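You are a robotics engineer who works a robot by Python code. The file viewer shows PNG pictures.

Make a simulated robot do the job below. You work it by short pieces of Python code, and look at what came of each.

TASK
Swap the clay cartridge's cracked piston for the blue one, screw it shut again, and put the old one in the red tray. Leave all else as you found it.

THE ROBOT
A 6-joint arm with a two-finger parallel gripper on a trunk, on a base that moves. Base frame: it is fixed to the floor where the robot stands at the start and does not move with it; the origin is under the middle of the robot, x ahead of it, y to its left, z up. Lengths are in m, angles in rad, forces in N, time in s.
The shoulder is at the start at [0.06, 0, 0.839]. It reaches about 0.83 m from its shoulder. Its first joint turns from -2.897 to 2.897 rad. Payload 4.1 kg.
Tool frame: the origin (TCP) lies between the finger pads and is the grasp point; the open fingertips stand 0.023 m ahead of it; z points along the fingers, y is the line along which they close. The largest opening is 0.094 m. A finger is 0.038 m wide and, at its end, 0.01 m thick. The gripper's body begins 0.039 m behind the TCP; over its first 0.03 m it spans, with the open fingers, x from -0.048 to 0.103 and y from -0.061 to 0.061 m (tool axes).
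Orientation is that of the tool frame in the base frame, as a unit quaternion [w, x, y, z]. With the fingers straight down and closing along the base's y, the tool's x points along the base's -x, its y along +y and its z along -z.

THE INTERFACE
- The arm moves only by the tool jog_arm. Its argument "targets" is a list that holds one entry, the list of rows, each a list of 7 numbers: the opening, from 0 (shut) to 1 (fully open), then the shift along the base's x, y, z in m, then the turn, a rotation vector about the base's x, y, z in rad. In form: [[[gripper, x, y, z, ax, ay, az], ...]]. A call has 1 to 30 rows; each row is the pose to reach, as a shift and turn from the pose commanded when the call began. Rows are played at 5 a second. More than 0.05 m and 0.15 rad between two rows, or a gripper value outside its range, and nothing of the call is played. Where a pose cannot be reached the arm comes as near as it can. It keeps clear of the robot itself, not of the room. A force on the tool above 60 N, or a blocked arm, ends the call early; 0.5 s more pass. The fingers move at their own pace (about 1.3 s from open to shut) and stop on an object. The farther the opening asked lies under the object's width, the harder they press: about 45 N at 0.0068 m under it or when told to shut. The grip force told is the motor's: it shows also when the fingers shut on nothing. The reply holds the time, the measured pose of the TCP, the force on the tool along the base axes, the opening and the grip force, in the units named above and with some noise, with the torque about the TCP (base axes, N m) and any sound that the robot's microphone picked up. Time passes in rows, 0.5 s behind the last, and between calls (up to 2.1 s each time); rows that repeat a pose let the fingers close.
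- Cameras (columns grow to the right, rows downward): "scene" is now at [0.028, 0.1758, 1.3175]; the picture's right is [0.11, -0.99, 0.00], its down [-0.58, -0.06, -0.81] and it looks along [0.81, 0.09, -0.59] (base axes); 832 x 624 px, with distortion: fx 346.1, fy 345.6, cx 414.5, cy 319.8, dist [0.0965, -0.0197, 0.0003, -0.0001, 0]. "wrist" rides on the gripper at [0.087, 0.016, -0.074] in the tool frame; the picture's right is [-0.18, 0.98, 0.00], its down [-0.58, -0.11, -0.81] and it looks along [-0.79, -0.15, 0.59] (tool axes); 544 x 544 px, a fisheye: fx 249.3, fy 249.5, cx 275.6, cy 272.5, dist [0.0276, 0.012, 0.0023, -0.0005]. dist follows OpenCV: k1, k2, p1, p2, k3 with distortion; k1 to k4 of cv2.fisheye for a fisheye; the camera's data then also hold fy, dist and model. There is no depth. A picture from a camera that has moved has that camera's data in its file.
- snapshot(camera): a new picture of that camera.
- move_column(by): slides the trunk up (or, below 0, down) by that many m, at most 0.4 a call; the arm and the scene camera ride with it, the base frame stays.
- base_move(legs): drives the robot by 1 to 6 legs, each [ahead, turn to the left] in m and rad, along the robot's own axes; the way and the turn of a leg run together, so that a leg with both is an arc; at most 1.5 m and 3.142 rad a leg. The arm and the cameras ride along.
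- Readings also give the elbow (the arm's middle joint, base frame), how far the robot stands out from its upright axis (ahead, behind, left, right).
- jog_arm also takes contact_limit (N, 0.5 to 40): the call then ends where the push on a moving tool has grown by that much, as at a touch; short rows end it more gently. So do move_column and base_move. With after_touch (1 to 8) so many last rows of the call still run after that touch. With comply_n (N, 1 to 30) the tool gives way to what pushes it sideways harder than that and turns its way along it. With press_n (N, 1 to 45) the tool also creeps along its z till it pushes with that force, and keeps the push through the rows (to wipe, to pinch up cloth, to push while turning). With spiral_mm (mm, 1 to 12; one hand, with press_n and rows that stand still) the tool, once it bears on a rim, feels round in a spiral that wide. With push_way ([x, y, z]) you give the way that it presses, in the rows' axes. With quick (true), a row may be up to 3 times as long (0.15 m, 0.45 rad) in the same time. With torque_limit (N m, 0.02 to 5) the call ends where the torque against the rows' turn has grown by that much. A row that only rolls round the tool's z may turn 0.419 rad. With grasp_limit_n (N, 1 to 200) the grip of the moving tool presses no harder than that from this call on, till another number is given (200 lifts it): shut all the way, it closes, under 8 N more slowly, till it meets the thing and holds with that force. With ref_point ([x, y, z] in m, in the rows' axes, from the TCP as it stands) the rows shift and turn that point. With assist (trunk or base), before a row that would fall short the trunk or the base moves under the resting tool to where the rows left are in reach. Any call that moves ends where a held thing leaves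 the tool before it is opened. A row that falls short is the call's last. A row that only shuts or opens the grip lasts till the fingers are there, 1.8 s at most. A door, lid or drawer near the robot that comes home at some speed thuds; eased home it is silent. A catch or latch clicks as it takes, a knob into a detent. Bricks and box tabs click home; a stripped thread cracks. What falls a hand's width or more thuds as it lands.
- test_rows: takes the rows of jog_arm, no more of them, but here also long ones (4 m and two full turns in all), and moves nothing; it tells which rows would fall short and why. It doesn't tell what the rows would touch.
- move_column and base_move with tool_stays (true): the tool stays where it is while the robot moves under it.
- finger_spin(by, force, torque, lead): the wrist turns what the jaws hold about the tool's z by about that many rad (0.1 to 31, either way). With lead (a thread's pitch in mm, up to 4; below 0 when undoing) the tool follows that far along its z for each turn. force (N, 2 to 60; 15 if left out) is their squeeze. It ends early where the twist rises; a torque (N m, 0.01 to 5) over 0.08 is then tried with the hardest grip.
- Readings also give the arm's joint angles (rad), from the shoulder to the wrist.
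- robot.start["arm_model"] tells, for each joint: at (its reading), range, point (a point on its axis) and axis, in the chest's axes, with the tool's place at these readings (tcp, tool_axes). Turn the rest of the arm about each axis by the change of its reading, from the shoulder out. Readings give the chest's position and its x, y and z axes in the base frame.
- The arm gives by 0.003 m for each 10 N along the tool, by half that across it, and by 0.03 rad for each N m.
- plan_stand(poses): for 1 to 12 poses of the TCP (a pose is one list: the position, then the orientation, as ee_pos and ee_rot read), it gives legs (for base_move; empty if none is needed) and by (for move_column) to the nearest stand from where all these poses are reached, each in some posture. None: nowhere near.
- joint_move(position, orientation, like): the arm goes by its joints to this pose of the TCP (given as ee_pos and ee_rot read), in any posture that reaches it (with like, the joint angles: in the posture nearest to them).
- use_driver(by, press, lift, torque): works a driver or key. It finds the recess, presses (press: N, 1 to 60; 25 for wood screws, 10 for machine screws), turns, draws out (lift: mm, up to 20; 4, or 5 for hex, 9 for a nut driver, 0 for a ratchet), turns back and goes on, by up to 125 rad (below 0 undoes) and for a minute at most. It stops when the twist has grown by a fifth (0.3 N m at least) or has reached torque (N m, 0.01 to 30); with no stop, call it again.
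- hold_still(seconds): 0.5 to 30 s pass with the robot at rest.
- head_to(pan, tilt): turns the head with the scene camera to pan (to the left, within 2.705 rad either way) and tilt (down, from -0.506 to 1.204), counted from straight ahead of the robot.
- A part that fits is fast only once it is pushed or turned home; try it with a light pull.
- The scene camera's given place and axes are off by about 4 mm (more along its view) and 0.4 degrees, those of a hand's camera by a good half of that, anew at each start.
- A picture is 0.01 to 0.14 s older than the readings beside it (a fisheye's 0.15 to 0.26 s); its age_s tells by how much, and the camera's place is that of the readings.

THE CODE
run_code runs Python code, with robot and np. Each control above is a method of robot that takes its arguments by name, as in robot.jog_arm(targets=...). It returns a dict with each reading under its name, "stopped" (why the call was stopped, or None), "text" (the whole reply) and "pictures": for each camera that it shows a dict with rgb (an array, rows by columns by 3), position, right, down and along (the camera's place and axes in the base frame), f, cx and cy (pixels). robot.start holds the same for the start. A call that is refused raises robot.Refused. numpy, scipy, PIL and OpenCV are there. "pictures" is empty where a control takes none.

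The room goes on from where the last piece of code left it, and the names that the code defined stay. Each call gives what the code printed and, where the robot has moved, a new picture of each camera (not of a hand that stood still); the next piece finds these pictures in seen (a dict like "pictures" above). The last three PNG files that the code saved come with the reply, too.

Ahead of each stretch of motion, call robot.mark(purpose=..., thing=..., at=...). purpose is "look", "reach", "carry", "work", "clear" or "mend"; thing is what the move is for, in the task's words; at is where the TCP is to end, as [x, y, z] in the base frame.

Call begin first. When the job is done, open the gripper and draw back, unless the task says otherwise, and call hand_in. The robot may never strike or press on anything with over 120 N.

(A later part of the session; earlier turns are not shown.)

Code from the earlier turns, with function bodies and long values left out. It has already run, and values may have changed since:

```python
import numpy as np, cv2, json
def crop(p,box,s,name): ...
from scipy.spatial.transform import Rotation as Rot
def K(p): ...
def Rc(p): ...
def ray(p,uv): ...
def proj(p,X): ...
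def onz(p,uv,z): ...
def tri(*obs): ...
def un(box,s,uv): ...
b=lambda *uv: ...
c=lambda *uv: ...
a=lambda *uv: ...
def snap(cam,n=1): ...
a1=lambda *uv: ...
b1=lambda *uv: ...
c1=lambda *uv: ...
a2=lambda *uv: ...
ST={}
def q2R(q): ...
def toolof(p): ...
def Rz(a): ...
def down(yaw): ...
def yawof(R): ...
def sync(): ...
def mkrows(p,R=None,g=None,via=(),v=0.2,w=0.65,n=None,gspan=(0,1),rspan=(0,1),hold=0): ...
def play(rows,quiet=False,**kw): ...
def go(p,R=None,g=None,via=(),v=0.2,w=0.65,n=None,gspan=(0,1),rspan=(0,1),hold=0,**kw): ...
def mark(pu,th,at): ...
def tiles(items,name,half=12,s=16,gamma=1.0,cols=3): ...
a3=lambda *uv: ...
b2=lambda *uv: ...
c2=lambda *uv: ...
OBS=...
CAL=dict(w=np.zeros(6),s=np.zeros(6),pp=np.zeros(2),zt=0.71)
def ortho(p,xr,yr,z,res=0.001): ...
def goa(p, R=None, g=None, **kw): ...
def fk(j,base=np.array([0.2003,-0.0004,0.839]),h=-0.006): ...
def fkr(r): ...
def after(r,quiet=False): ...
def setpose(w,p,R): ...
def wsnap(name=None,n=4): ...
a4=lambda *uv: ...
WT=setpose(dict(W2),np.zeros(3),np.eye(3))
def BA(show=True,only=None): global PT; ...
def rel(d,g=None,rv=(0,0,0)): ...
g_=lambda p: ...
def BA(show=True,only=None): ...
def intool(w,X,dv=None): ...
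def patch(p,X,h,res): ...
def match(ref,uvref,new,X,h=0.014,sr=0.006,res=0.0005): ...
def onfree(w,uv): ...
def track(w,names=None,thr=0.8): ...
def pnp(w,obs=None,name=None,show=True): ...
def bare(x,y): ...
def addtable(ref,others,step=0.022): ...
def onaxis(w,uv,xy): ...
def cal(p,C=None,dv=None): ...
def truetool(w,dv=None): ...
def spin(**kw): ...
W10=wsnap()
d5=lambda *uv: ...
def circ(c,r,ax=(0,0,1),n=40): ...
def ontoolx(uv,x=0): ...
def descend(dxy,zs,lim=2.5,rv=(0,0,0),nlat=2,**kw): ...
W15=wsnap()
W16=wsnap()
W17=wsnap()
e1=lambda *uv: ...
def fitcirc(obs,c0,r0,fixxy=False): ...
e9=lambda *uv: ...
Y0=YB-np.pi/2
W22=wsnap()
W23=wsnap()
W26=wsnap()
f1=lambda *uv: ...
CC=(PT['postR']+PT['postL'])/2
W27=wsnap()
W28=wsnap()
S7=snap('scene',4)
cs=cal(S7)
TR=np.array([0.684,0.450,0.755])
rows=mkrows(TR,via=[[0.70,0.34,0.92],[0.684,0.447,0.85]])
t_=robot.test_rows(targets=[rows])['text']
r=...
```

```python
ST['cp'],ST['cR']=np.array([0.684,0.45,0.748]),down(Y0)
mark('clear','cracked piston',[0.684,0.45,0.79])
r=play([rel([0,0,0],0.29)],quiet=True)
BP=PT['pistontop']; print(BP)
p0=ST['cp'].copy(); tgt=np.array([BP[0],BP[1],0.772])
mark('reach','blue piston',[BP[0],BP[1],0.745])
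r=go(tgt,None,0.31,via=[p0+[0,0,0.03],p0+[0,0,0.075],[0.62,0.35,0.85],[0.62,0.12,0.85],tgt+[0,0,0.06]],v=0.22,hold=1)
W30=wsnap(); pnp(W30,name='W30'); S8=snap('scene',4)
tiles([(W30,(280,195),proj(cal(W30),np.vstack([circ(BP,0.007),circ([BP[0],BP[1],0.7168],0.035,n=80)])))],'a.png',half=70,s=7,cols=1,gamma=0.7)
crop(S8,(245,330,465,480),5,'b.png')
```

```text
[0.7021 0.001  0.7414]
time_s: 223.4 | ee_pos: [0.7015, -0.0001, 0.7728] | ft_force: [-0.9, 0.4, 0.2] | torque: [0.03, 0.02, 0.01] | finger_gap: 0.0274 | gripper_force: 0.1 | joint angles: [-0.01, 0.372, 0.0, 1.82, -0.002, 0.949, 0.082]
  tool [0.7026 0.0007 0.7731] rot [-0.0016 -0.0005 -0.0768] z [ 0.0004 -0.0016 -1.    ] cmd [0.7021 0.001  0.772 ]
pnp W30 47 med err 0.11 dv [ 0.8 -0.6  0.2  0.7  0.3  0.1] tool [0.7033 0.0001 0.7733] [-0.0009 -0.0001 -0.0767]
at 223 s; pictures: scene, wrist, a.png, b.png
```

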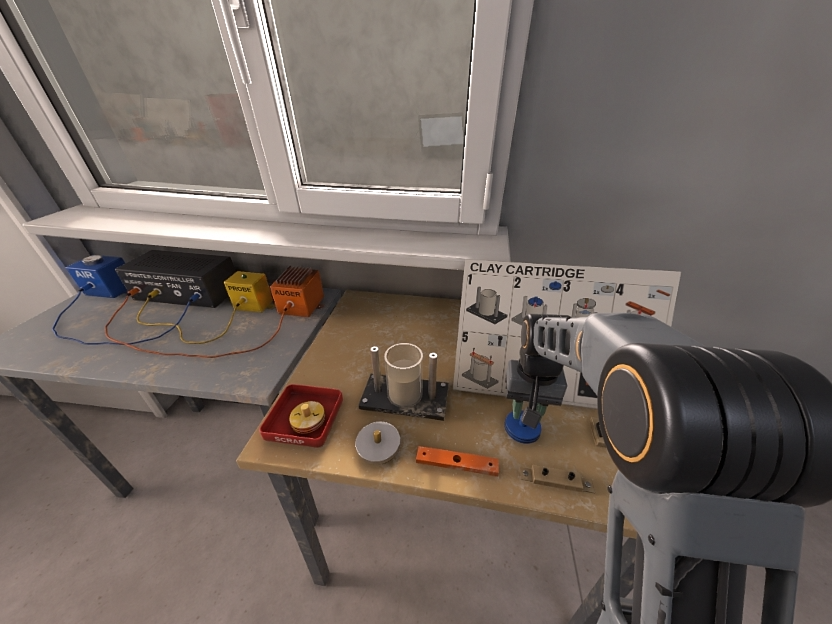

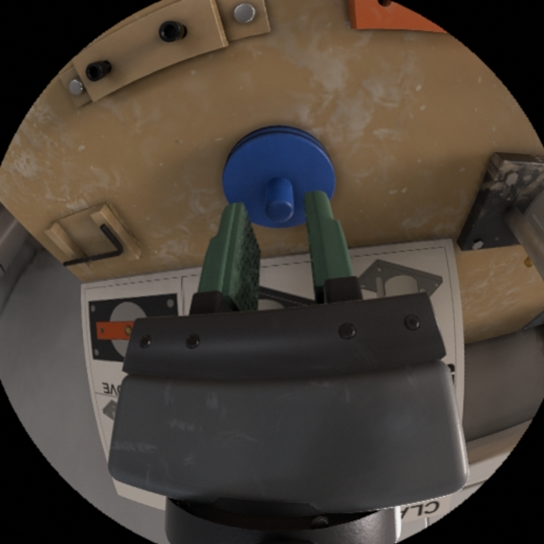

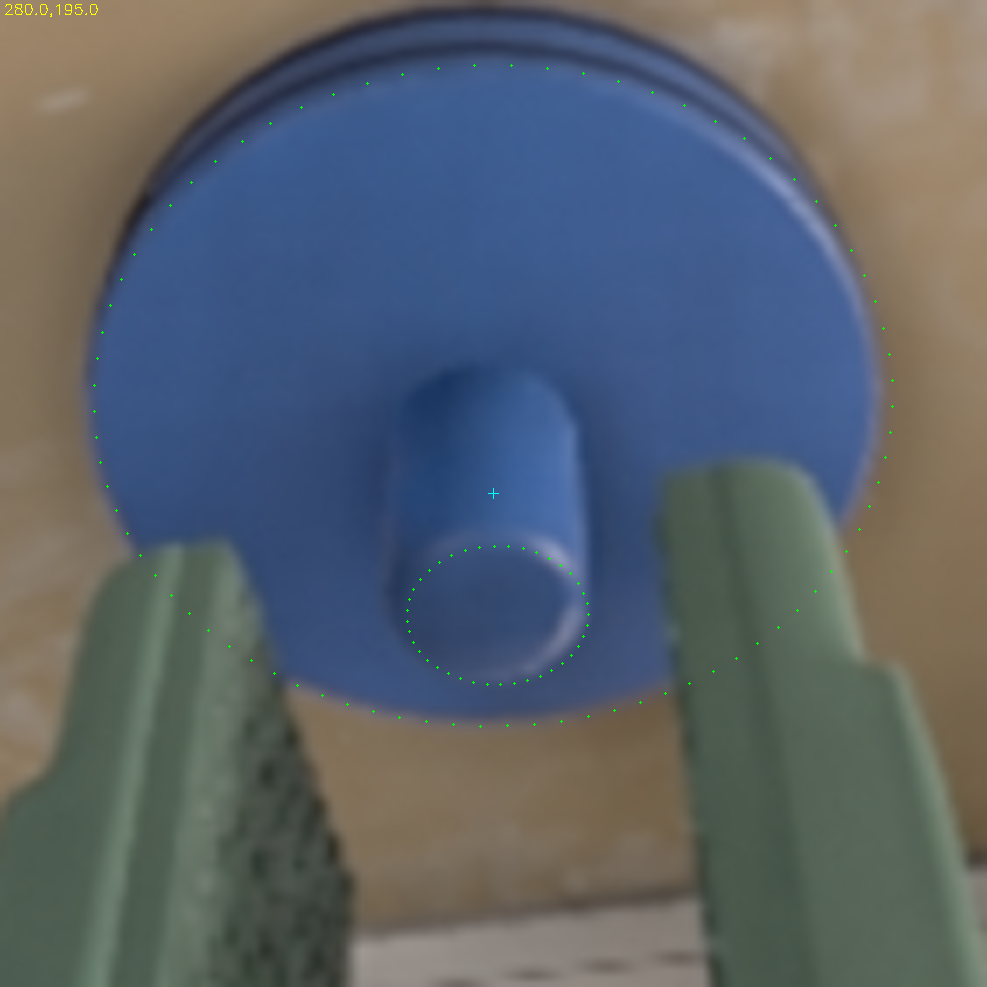

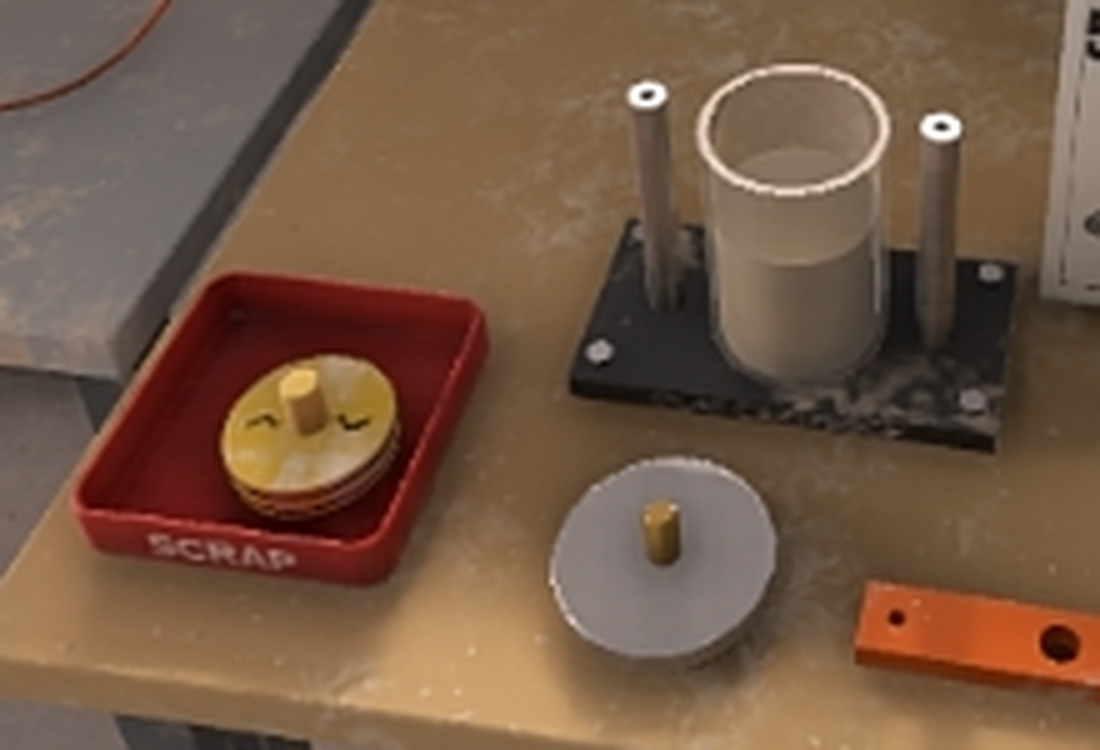

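```python
OBS['pistontop']['W30']=(279.2,211.6)
rows=mkrows([0.7011,0.0006,0.7442],None,0.25,n=3); rows+= [[0.0]+rows[-1][1:]]*2
r=play(rows)
W31=wsnap(); pnp(W31,name='W31')
assert r['finger_gap']>0.01
p0=ST['cp'].copy(); tgt=np.array([CC[0],CC[1],0.880])
mark('carry','blue piston',[CC[0],CC[1],0.828])
r=go(tgt,via=[p0+[0,0,0.04],p0+[0,0.02,0.16],[0.745,0.17,0.925],tgt+[0,0,0.04]],n=14,hold=2)
W32=wsnap(); pnp(W32,name='W32')
tiles([(W28,(280,205)),(W32,(280,205))],'a.png',half=80,s=5,cols=2,gamma=0.7)
```

```text
time_s: 224.9 | ee_pos: [0.6993, 0.0012, 0.7454] | ft_force: [0.0, 0.0, 0.1] | mean force: [-0.55, -0.1, -0.03] | torque: [-0.01, 0.02, 0.02] | finger_gap: 0.0146 | gripper_force: 45.3 | joint angles: [-0.01, 0.414, 0.0, 1.852, -0.002, 0.874, 0.084]
  tool [0.7012 0.0007 0.7454] rot [-0.0014 -0.0015 -0.0786] z [ 0.0014 -0.0015 -1.    ] cmd [0.7011 0.0006 0.7442]
pnp W31 48 med err 0.16 dv [ 0.3 -0.2 -0.4 -0.3  0.5  1.8] tool [0.7014 0.0006 0.7449] [-0.0018 -0.001  -0.0769]
time_s: 228.3 | ee_pos: [0.7609, 0.2508, 0.8806] | ft_force: [0.2, -0.2, -1.7] | mean force: [0.28, 0.16, -0.66] | torque: [-0.01, 0.03, 0.02] | finger_gap: 0.0146 | gripper_force: 45.0 | joint angles: [-0.473, 0.675, 0.0, 1.011, -0.002, 1.454, 0.545]
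  tool [0.7626 0.2521 0.8804] rot [-0.001  -0.0023 -0.0778] z [ 0.0022 -0.0011 -1.    ] cmd [0.7633 0.2515 0.88  ]
pnp W32 46 med err 0.06 dv [ 0.   0.  -0.2  0.2  0.5  1.8] tool [0.7627 0.2521 0.8802] [-0.0009 -0.0017 -0.076 ]
at 228 s; pictures: scene, wrist, a.png
```

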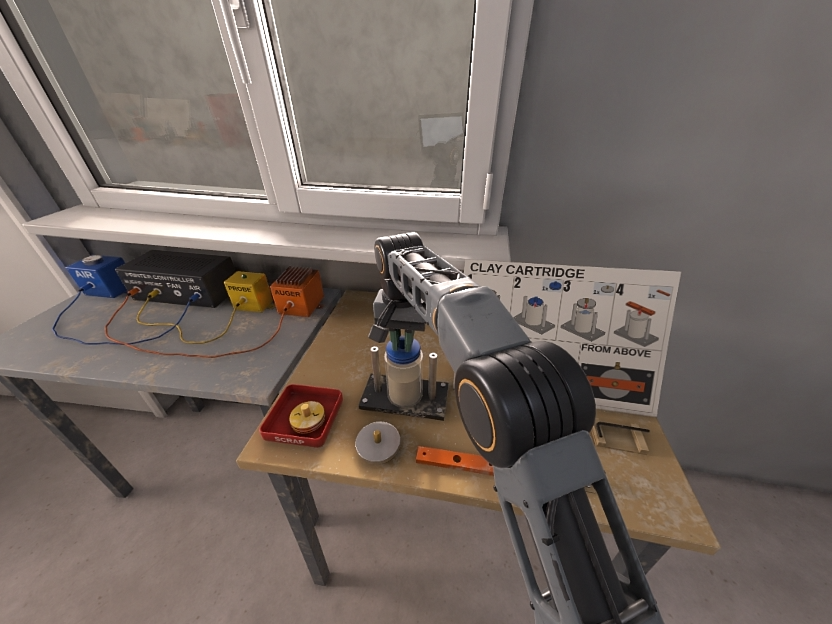

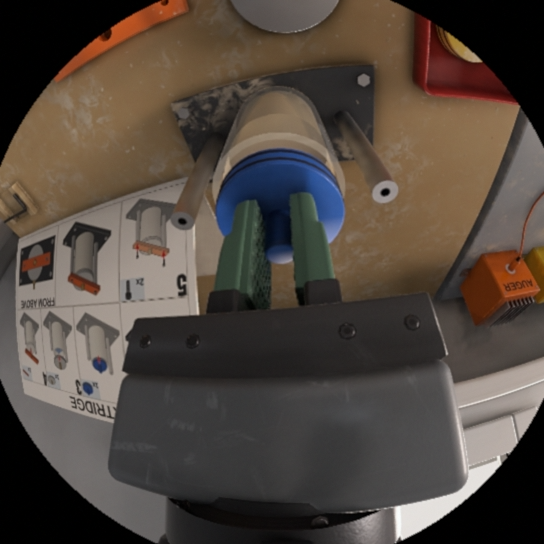

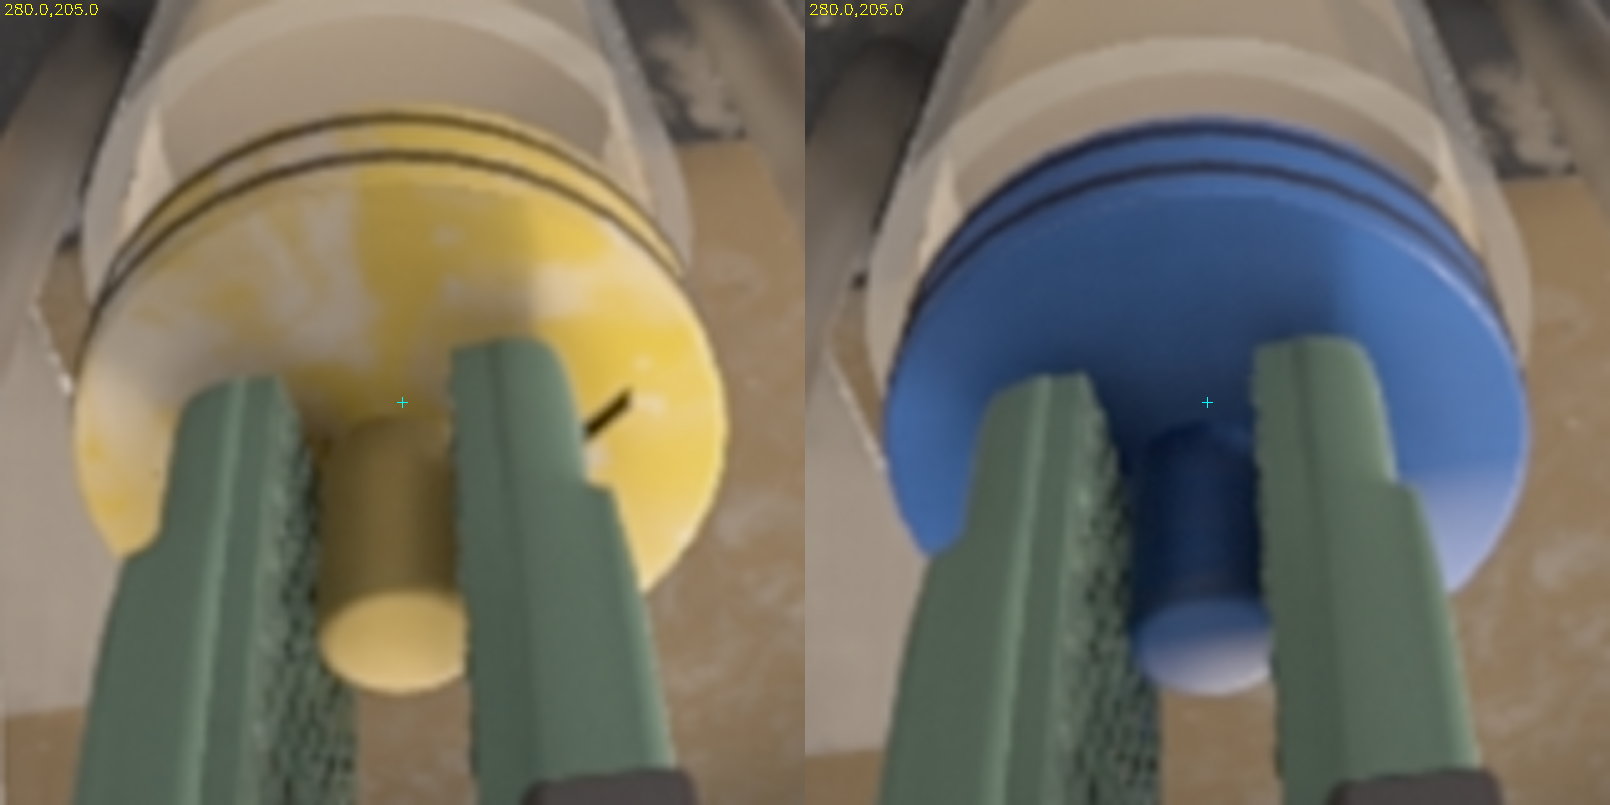

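```python
r=descend([0.0002,-0.0001],np.array([2.5,4.5,6.5,9,13,18,23,28,33,38,42,45.5,48,49.5,51,52,53,54,55,56])/1000,lim=7)
W33=wsnap(); pnp(W33,name='W33')
tiles([(W27,(280,205)),(W33,(280,205))],'a.png',half=80,s=5,cols=2,gamma=0.7)
```

```text
time_s: 231.6 | ee_pos: [0.7629, 0.2523, 0.8359] | ft_force: [-3.2, 0.1, -2.1] | torque: [-0.01, 0.09, -0.04] | finger_gap: 0.0146 | gripper_force: 44.8 | joint angles: [-0.471, 0.695, 0.0, 1.114, 0.0, 1.339, 0.543] | stopped in row 14: the force on the tool changed by as much as was asked; the commanded pose now lies on the row's line, as far along as the tool got
  tool [0.763  0.2514 0.8343] rot [-0.0032  0.0057 -0.078 ] z [-0.0058 -0.0029 -1.    ] cmd [0.7635 0.2514 0.824 ]
  STOP: stopped in row 14: the force on the tool changed by as much as was asked; the commanded pose now lies on the row's line, as far along as the tool got
pnp W33 42 med err 0.09 dv [ 0.2  0.1  0.8  1.9 -1.4  1.8] tool [0.7633 0.2515 0.8352] [-0.0012  0.0044 -0.0762]
at 232 s; pictures: scene, wrist, a.png
```

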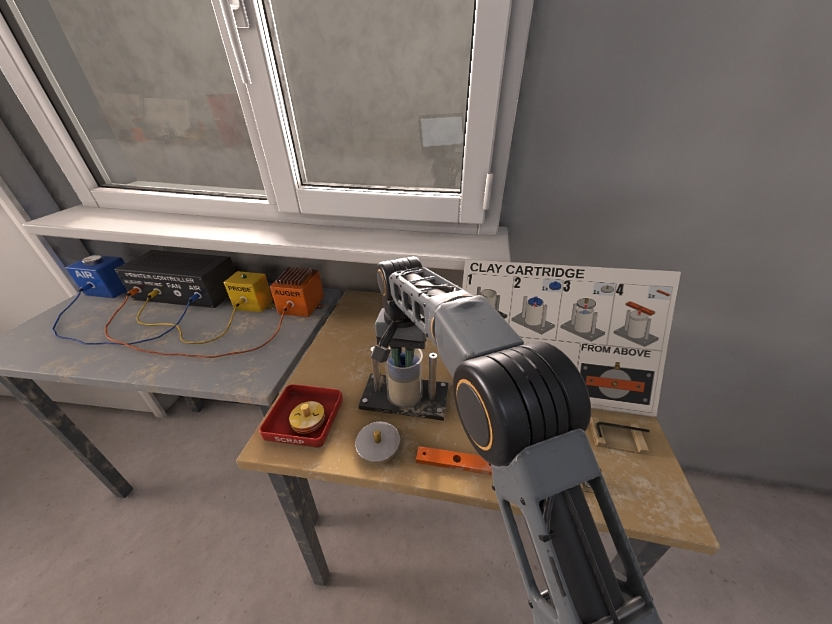

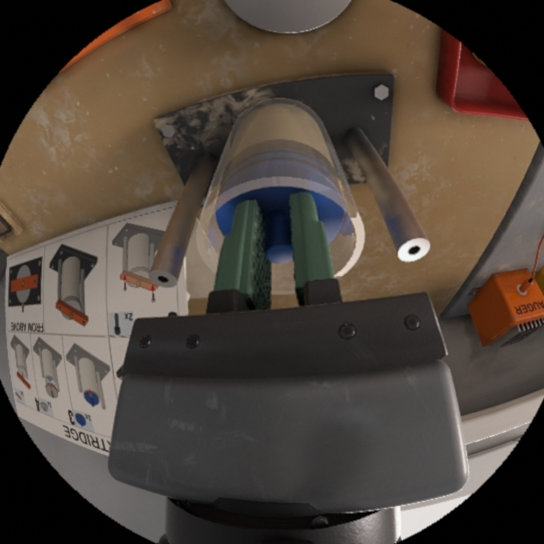

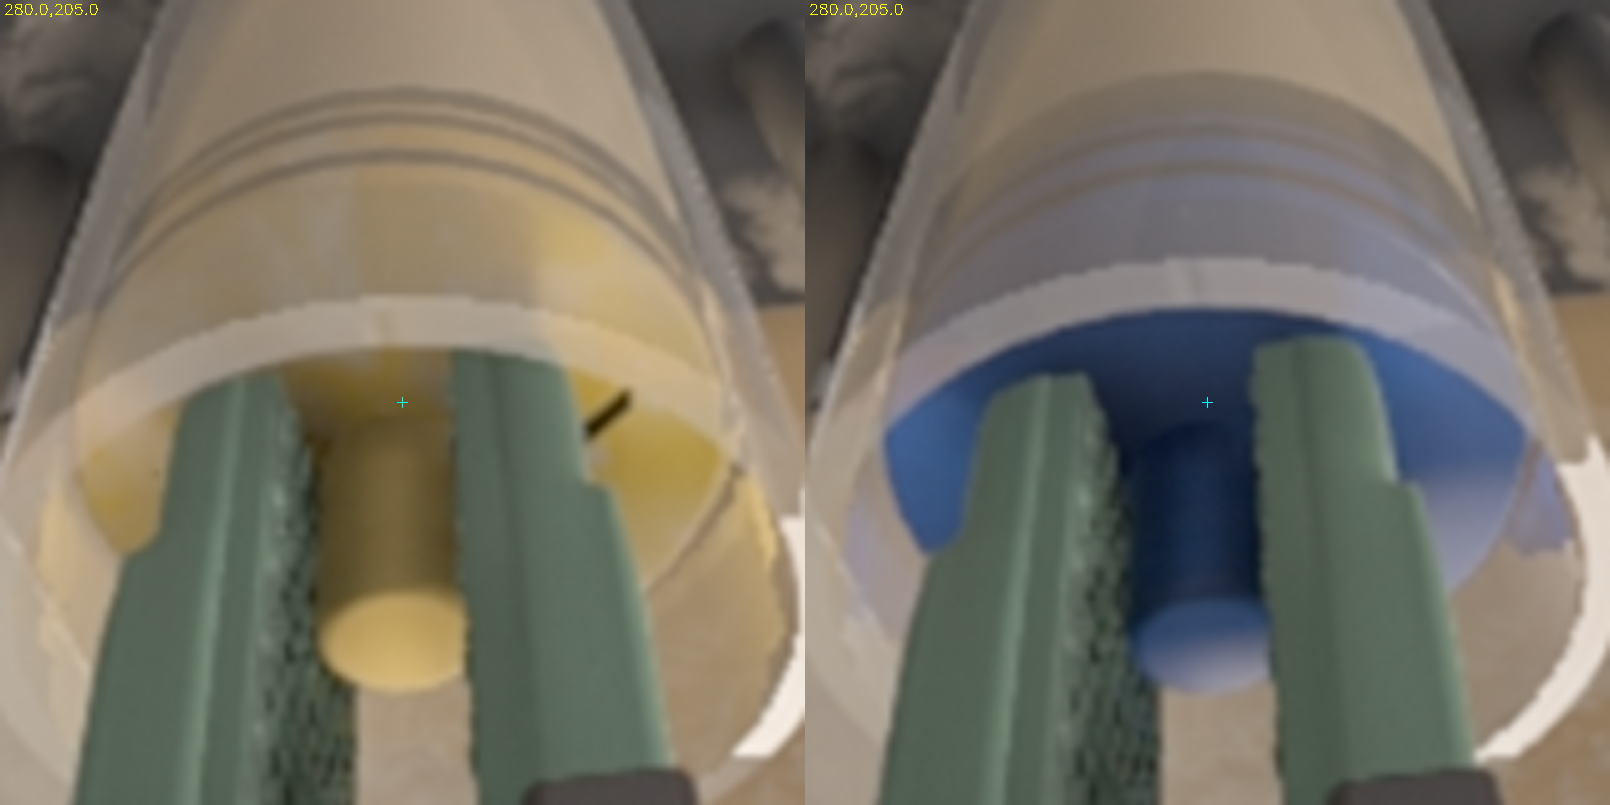

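```python
mark('work','blue piston',[CC[0],CC[1],0.828])
r=descend([-0.0009,0],np.array([1,2.5,4,5.2,6.2,7.2,8,8.8,9.6,10.4,11.2,12])/1000,lim=13)
W34=wsnap(); pnp(W34,name='W34')
tiles([(W27,(280,205)),(W34,(280,205))],'a.png',half=80,s=5,cols=2,gamma=0.7)
```

```text
time_s: 234.7 | ee_pos: [0.7612, 0.2518, 0.8304] | ft_force: [-2.9, 0.0, 0.1] | torque: [-0.02, 0.07, 0.01] | finger_gap: 0.0146 | gripper_force: 45.5 | joint angles: [-0.471, 0.695, 0.0, 1.126, -0.002, 1.323, 0.543] | trunk travel left (down, up): [-0.27, 0.32] | stopped in row 12: the force on the tool changed by as much as was asked; the commanded pose now lies on the row's line, as far along as the tool got
  tool [0.7633 0.2512 0.8313] rot [-0.0029  0.0013 -0.0775] z [-0.0014 -0.0029 -1.    ] cmd [0.7621 0.2514 0.8223]
  STOP: stopped in row 12: the force on the tool changed by as much as was asked; the commanded pose now lies on the row's line, as far along as the tool got
pnp W34 41 med err 0.09 dv [-0.1  0.4 -1.   1.1  0.4  1.9] tool [0.7632 0.2515 0.8303] [-0.0019  0.0017 -0.0756]
at 235 s; pictures: scene, wrist, a.png
```

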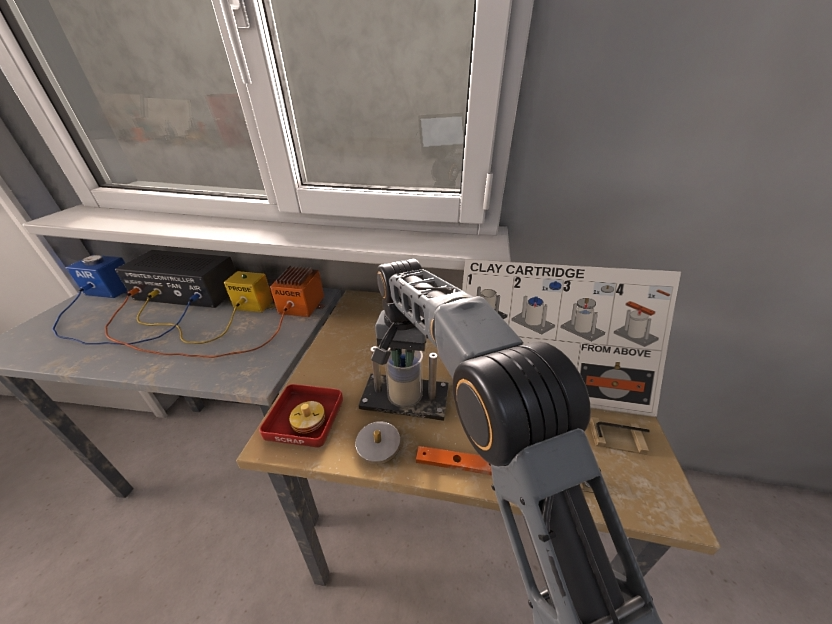

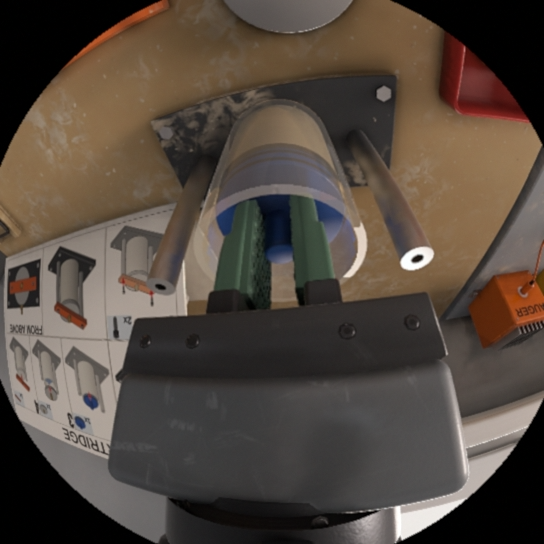

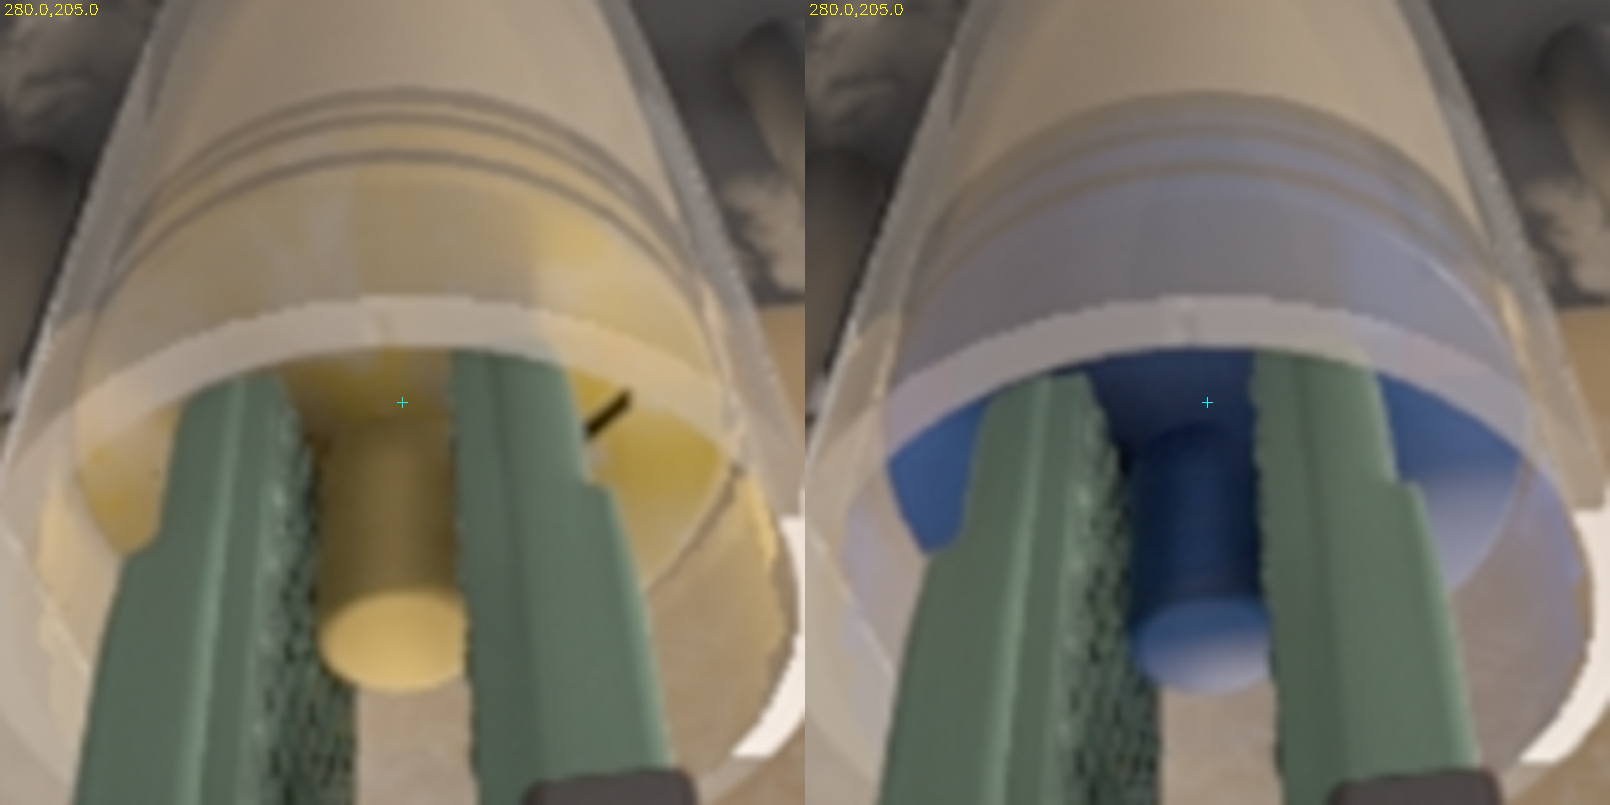

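```python
ST['cp'],ST['cR']=np.array([0.7628,0.2514,0.8303]),down(Y0)
mark('clear','blue piston',[CC[0],CC[1],0.866])
r=play([rel([0,0,0],0.24)]+[rel([0,0,z/1000],0.24) for z in (5,17,30,35,36)])
W35=wsnap(); pnp(W35,name='W35')
tiles([(w,(280,185),proj(cal(w),np.vstack([circ([CC[0],CC[1],0.8253],0.007),circ([CC[0],CC[1],0.8008],0.035,n=80)]))) for w in (W26,W35)],'a.png',half=66,s=6,cols=2,gamma=0.7)
```

```text
time_s: 236.6 | ee_pos: [0.762, 0.253, 0.8659] | ft_force: [1.4, 0.4, -0.5] | torque: [-0.02, -0.03, -0.01] | finger_gap: 0.0225 | gripper_force: 0.0 | joint angles: [-0.473, 0.681, 0.0, 1.047, -0.002, 1.415, 0.543] | trunk travel left (down, up): [-0.27, 0.32]
  tool [0.7629 0.2522 0.8658] rot [-0.0025  0.0004 -0.0757] z [-0.0005 -0.0025 -1.    ] cmd [0.7628 0.2514 0.8663]
pnp W35 46 med err 0.05 dv [ 0.2 -0.4 -1.9  0.9  0.4  0.1] tool [0.7632 0.2519 0.864 ] [-0.0016  0.0008 -0.0756]
at 237 s; pictures: scene, wrist, a.png
```

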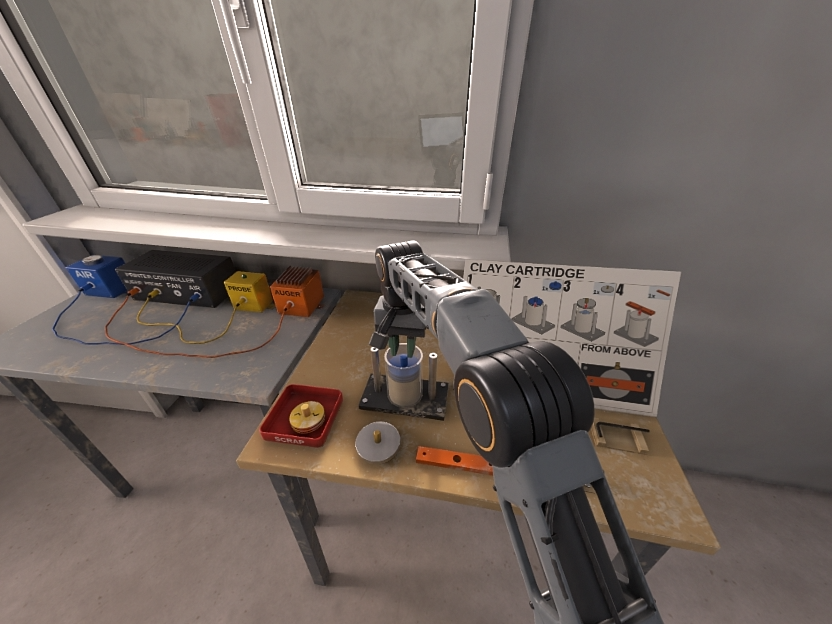

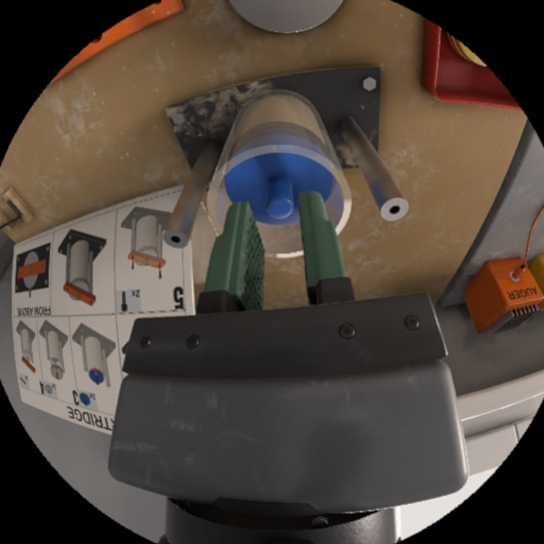

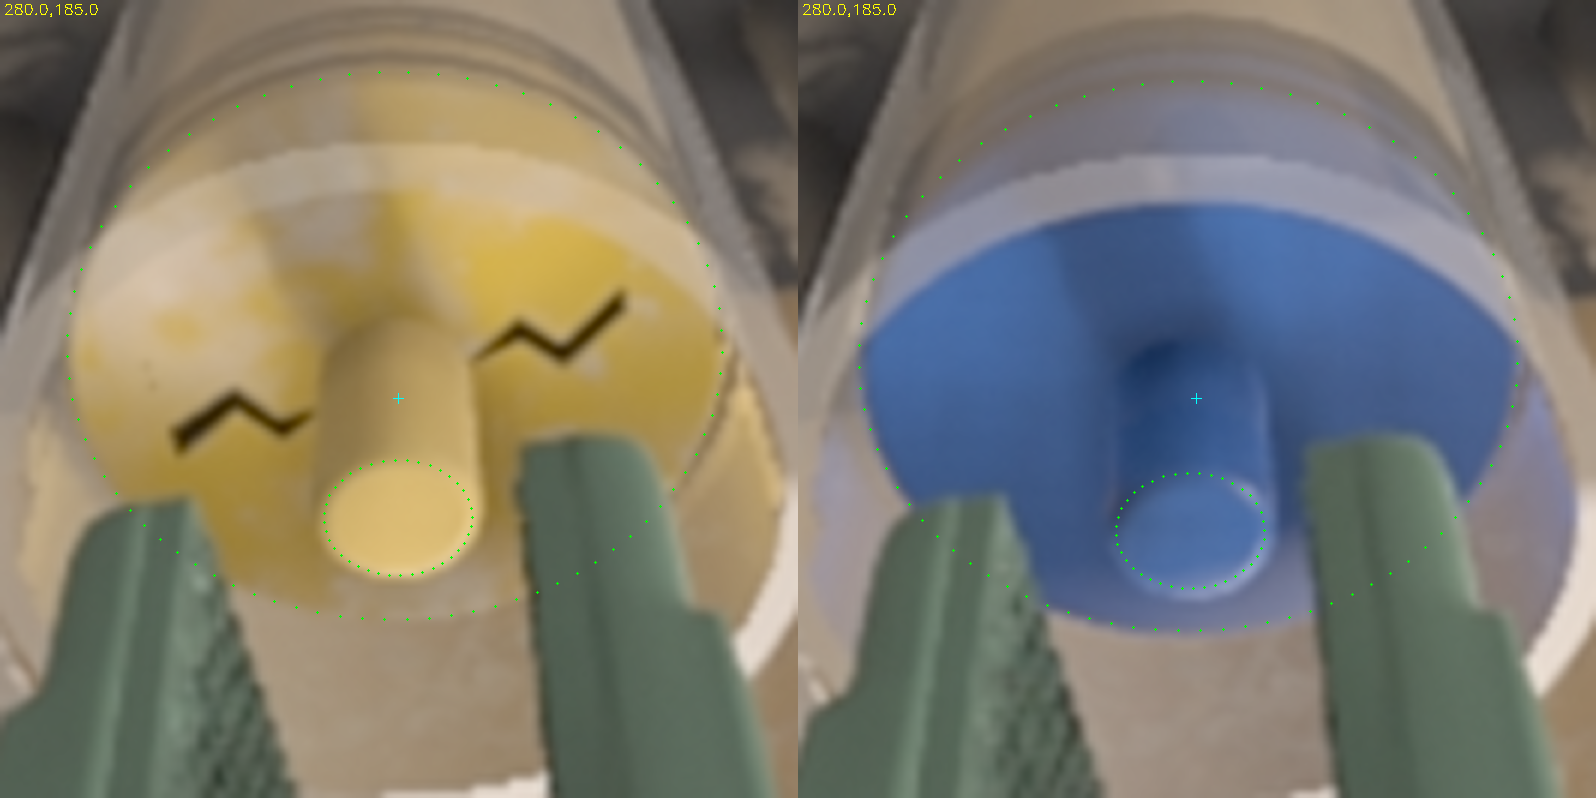

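```python
p0=ST['cp'].copy(); tgt=np.array([0.6378,0.2902,0.772])
mark('reach','lid of the cartridge',[0.638,0.29,0.742])
r=go(tgt,None,0.3,via=[p0+[-0.01,0,0.025],[0.64,0.29,0.90],tgt+[0,0,0.05]],hold=1)
W36=wsnap(); pnp(W36,name='W36')
lc=np.array([0.6375,0.2902])
tiles([(w,(280,180),proj(cal(w),np.vstack([circ([*c_,z+0.0247],0.006),circ([*c_,z],0.044,n=80)]))) for w,c_,z in ((W22,CC[:2],0.8388),(W36,lc,0.7147))],'a.png',half=78,s=5,cols=2,gamma=0.8)
```

```text
time_s: 238.8 | ee_pos: [0.638, 0.2909, 0.7721] | ft_force: [0.2, 0.8, -0.1] | torque: [0.01, 0.0, 0.0] | finger_gap: 0.0285 | gripper_force: 0.0 | joint angles: [-0.665, 0.476, 0.0, 1.667, -0.007, 0.997, 0.738] | trunk travel left (down, up): [-0.27, 0.32]
  tool [0.6391 0.2913 0.772 ] rot [-0.0036 -0.0049 -0.0751] z [ 0.0048 -0.0037 -1.    ] cmd [0.6378 0.2902 0.772 ]
pnp W36 31 med err 0.14 dv [ 0.1 -0.2  0.5  0.1  0.8 -1.9] tool [0.6392 0.2911 0.7725] [-0.0035 -0.0042 -0.0771]
at 239 s; pictures: scene, wrist, a.png
```

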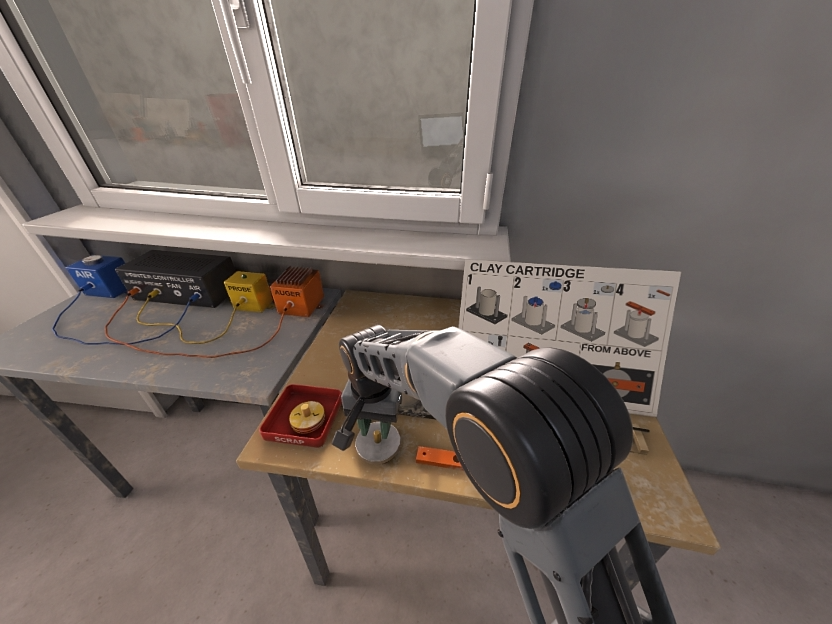

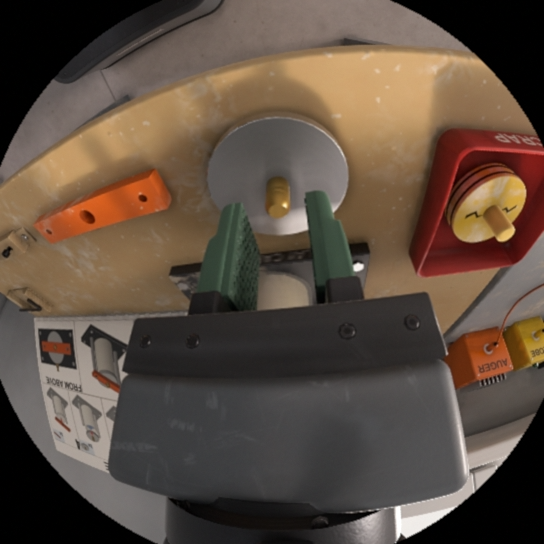

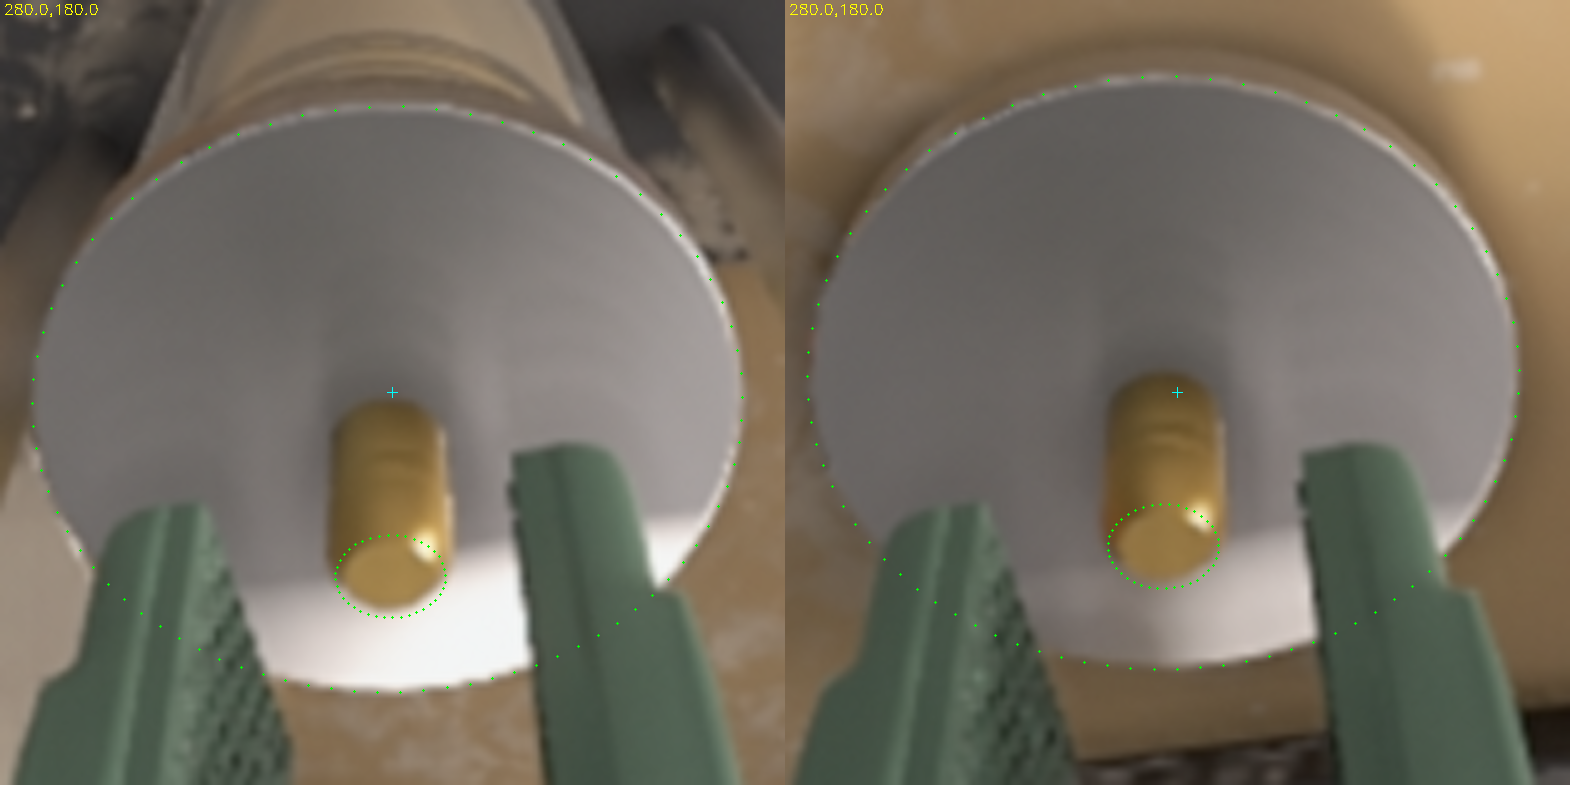

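```python
rows=mkrows([0.6370,0.2900,0.7418],Rot.from_rotvec([0.002,0.0015,0]).as_matrix()@down(Y0),0.24,n=3); rows+= [[0.0]+rows[-1][1:]]*2
r=play(rows); ST['cR']=down(Y0)
W37=wsnap(); pnp(W37,name='W37'); print('lid in tool',intool(W37,[0.6376,0.2903,0.699]),'before',intool(W23,[CC[0],CC[1],0.823]))
assert r['finger_gap']>0.01
p0=ST['cp'].copy(); tgt=np.array([CC[0]-0.0005,CC[1],0.878])
mark('carry','lid of the cartridge',[CC[0],CC[1],0.866])
r=go(tgt,via=[p0+[0,0,0.04],p0+[0,0,0.17],[0.74,0.258,0.925],tgt+[0,0,0.03]],n=13,hold=2)
W38=wsnap(); pnp(W38,name='W38'); print('tube in tool',intool(W38,[CC[0],CC[1],0.829]))
ovl=proj(cal(WT),np.vstack([circ([0,-0.0005,0.003],0.006),circ([0,-0.0005,0.0276],0.044,n=80)]))
tiles([(W23,(280,200),ovl),(W38,(280,200),ovl)],'a.png',half=88,s=5,cols=2,gamma=0.8)
```

```text
time_s: 240.7 | ee_pos: [0.6364, 0.289, 0.7428] | ft_force: [-0.6, -0.9, 0.9] | mean force: [-0.22, -0.28, 0.03] | torque: [0.03, 0.0, 0.0] | finger_gap: 0.0132 | gripper_force: 45.3 | joint angles: [-0.66, 0.513, 0.0, 1.705, 0.007, 0.923, 0.728] | trunk travel left (down, up): [-0.27, 0.32]
  tool [0.637  0.2892 0.7431] rot [ 0.0046  0.0032 -0.0782] z [-0.003   0.0047 -1.    ] cmd [0.637  0.29   0.7418]
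pnp W37 19 med err 0.17 dv [ 0.1 -0.1 -1.1  0.6  0.2 -0. ] tool [0.6371 0.2892 0.742 ] [ 0.0052  0.0034 -0.0782]
lid in tool [-0.0005  0.001   0.043 ] before [ 0.0004 -0.0005  0.0436]
time_s: 243.8 | ee_pos: [0.7631, 0.2507, 0.8759] | ft_force: [0.5, -0.1, -1.3] | mean force: [0.19, 0.37, -1.49] | torque: [-0.02, -0.03, 0.0] | finger_gap: 0.0132 | gripper_force: 45.1 | joint angles: [-0.469, 0.684, 0.0, 1.005, 0.005, 1.452, 0.541] | trunk travel left (down, up): [-0.27, 0.32]
  tool [0.7647 0.252  0.8784] rot [ 0.0046  0.002  -0.0786] z [-0.0018  0.0046 -1.    ] cmd [0.7628 0.2515 0.878 ]
pnp W38 48 med err 0.07 dv [ 0.  -0.2 -1.3 -0.8  1.7  1.5] tool [0.7647 0.2517 0.877 ] [ 0.0037  0.0037 -0.0771]
tube in tool [ 0.0013 -0.0005  0.048 ]
at 244 s; pictures: scene, wrist, a.png
```

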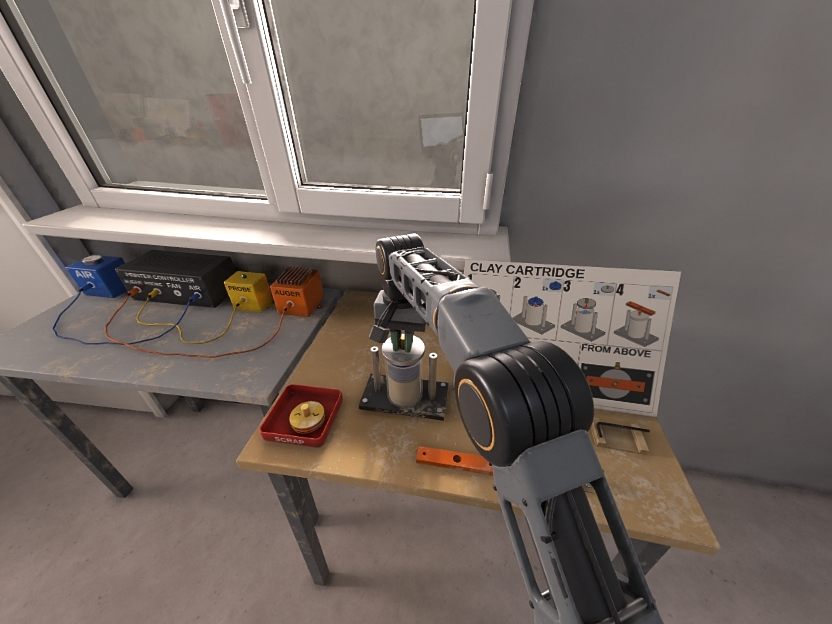

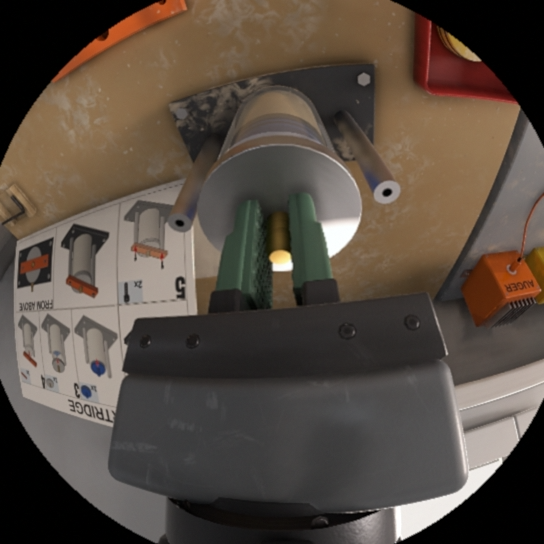

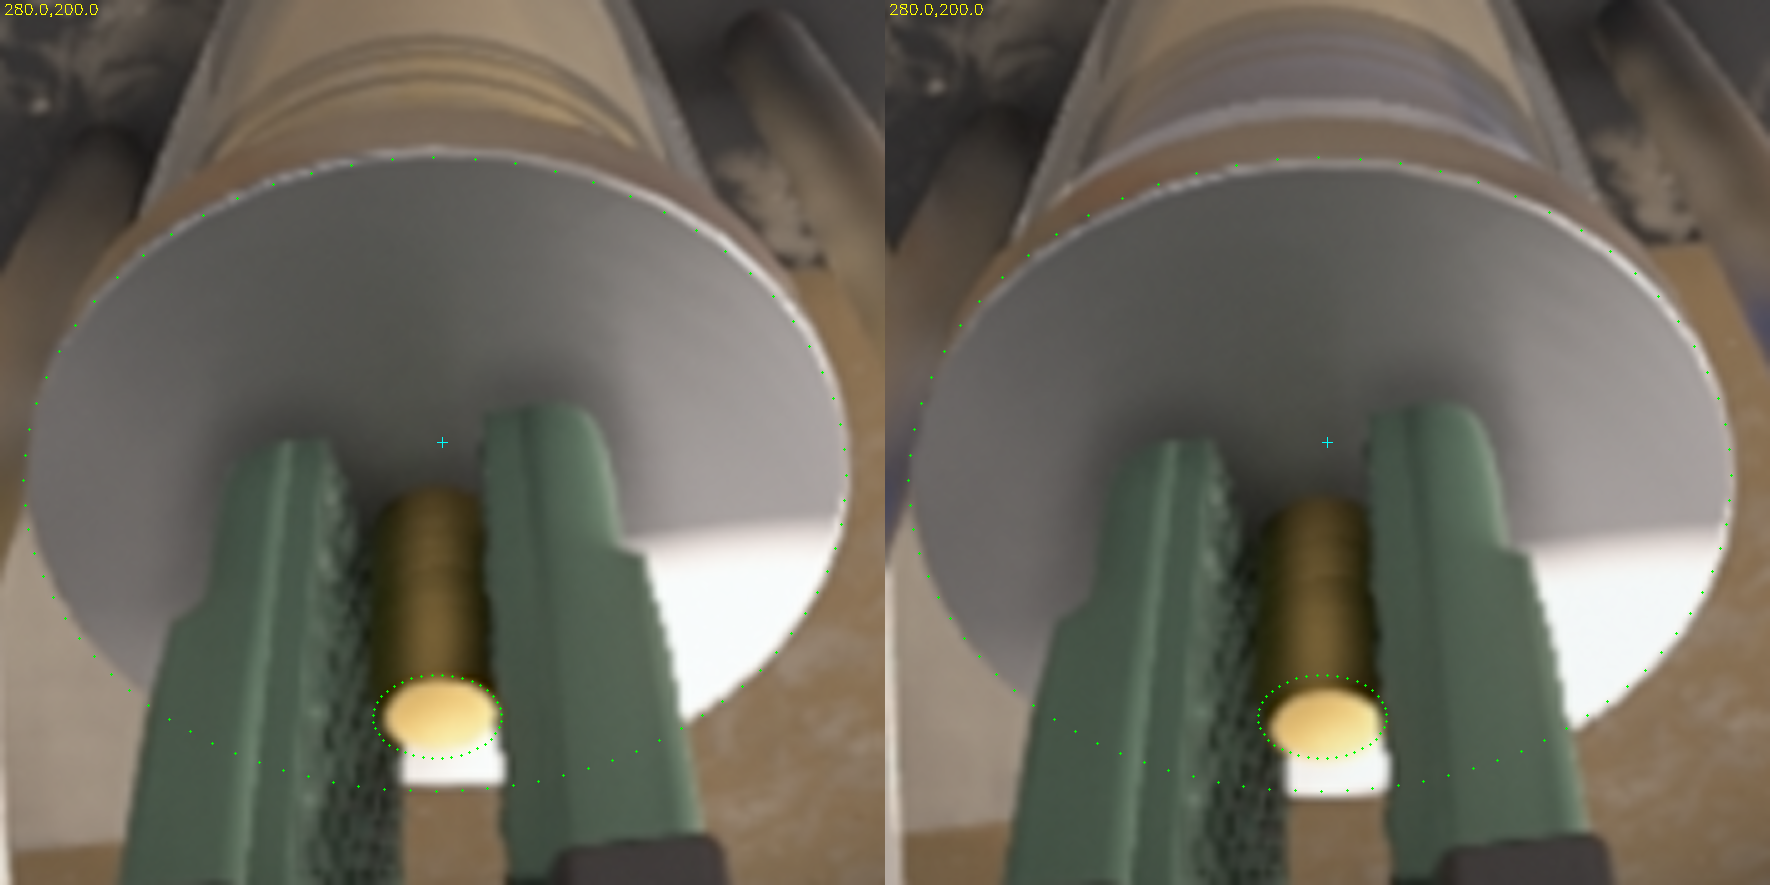

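```python
c0=ST['cp'].copy()
r=descend([-0.001,0],np.array([1.5,3,4.5,6,7.5,9,10.3,11.3,12.2,13,13.8,14.6,15.4,16.2,17])/1000,lim=8)
W39=wsnap(); pnp(W39,name='W39'); print('tube in tool',intool(W39,[CC[0],CC[1],0.829]))
tiles([(W23,(280,200),ovl),(W39,(280,200),ovl)],'a.png',half=88,s=5,cols=2,gamma=0.8)
```

```text
time_s: 247.3 | ee_pos: [0.7601, 0.2526, 0.8665] | ft_force: [0.4, 0.0, 0.2] | torque: [-0.03, -0.11, -0.02] | finger_gap: 0.0132 | gripper_force: 44.8 | joint angles: [-0.471, 0.675, 0.0, 1.052, 0.003, 1.414, 0.543] | trunk travel left (down, up): [-0.27, 0.32] | stopped in row 15: the force on the tool changed by as much as was asked; the commanded pose now lies on the row's line, as far along as the tool got
  tool [0.7622 0.2516 0.8675] rot [ 0.0028  0.001  -0.0784] z [-0.0009  0.0029 -1.    ] cmd [0.7618 0.2515 0.861 ]
  STOP: stopped in row 15: the force on the tool changed by as much as was asked; the commanded pose now lies on the row's line, as far along as the tool got
pnp W39 49 med err 0.07 dv [-0.  -0.2 -1.6 -0.6  1.5  1. ] tool [0.7622 0.2514 0.8659] [ 0.0021  0.0025 -0.0774]
tube in tool [-0.0012  0.0001  0.0369]
at 247 s; pictures: scene, wrist, a.png
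```

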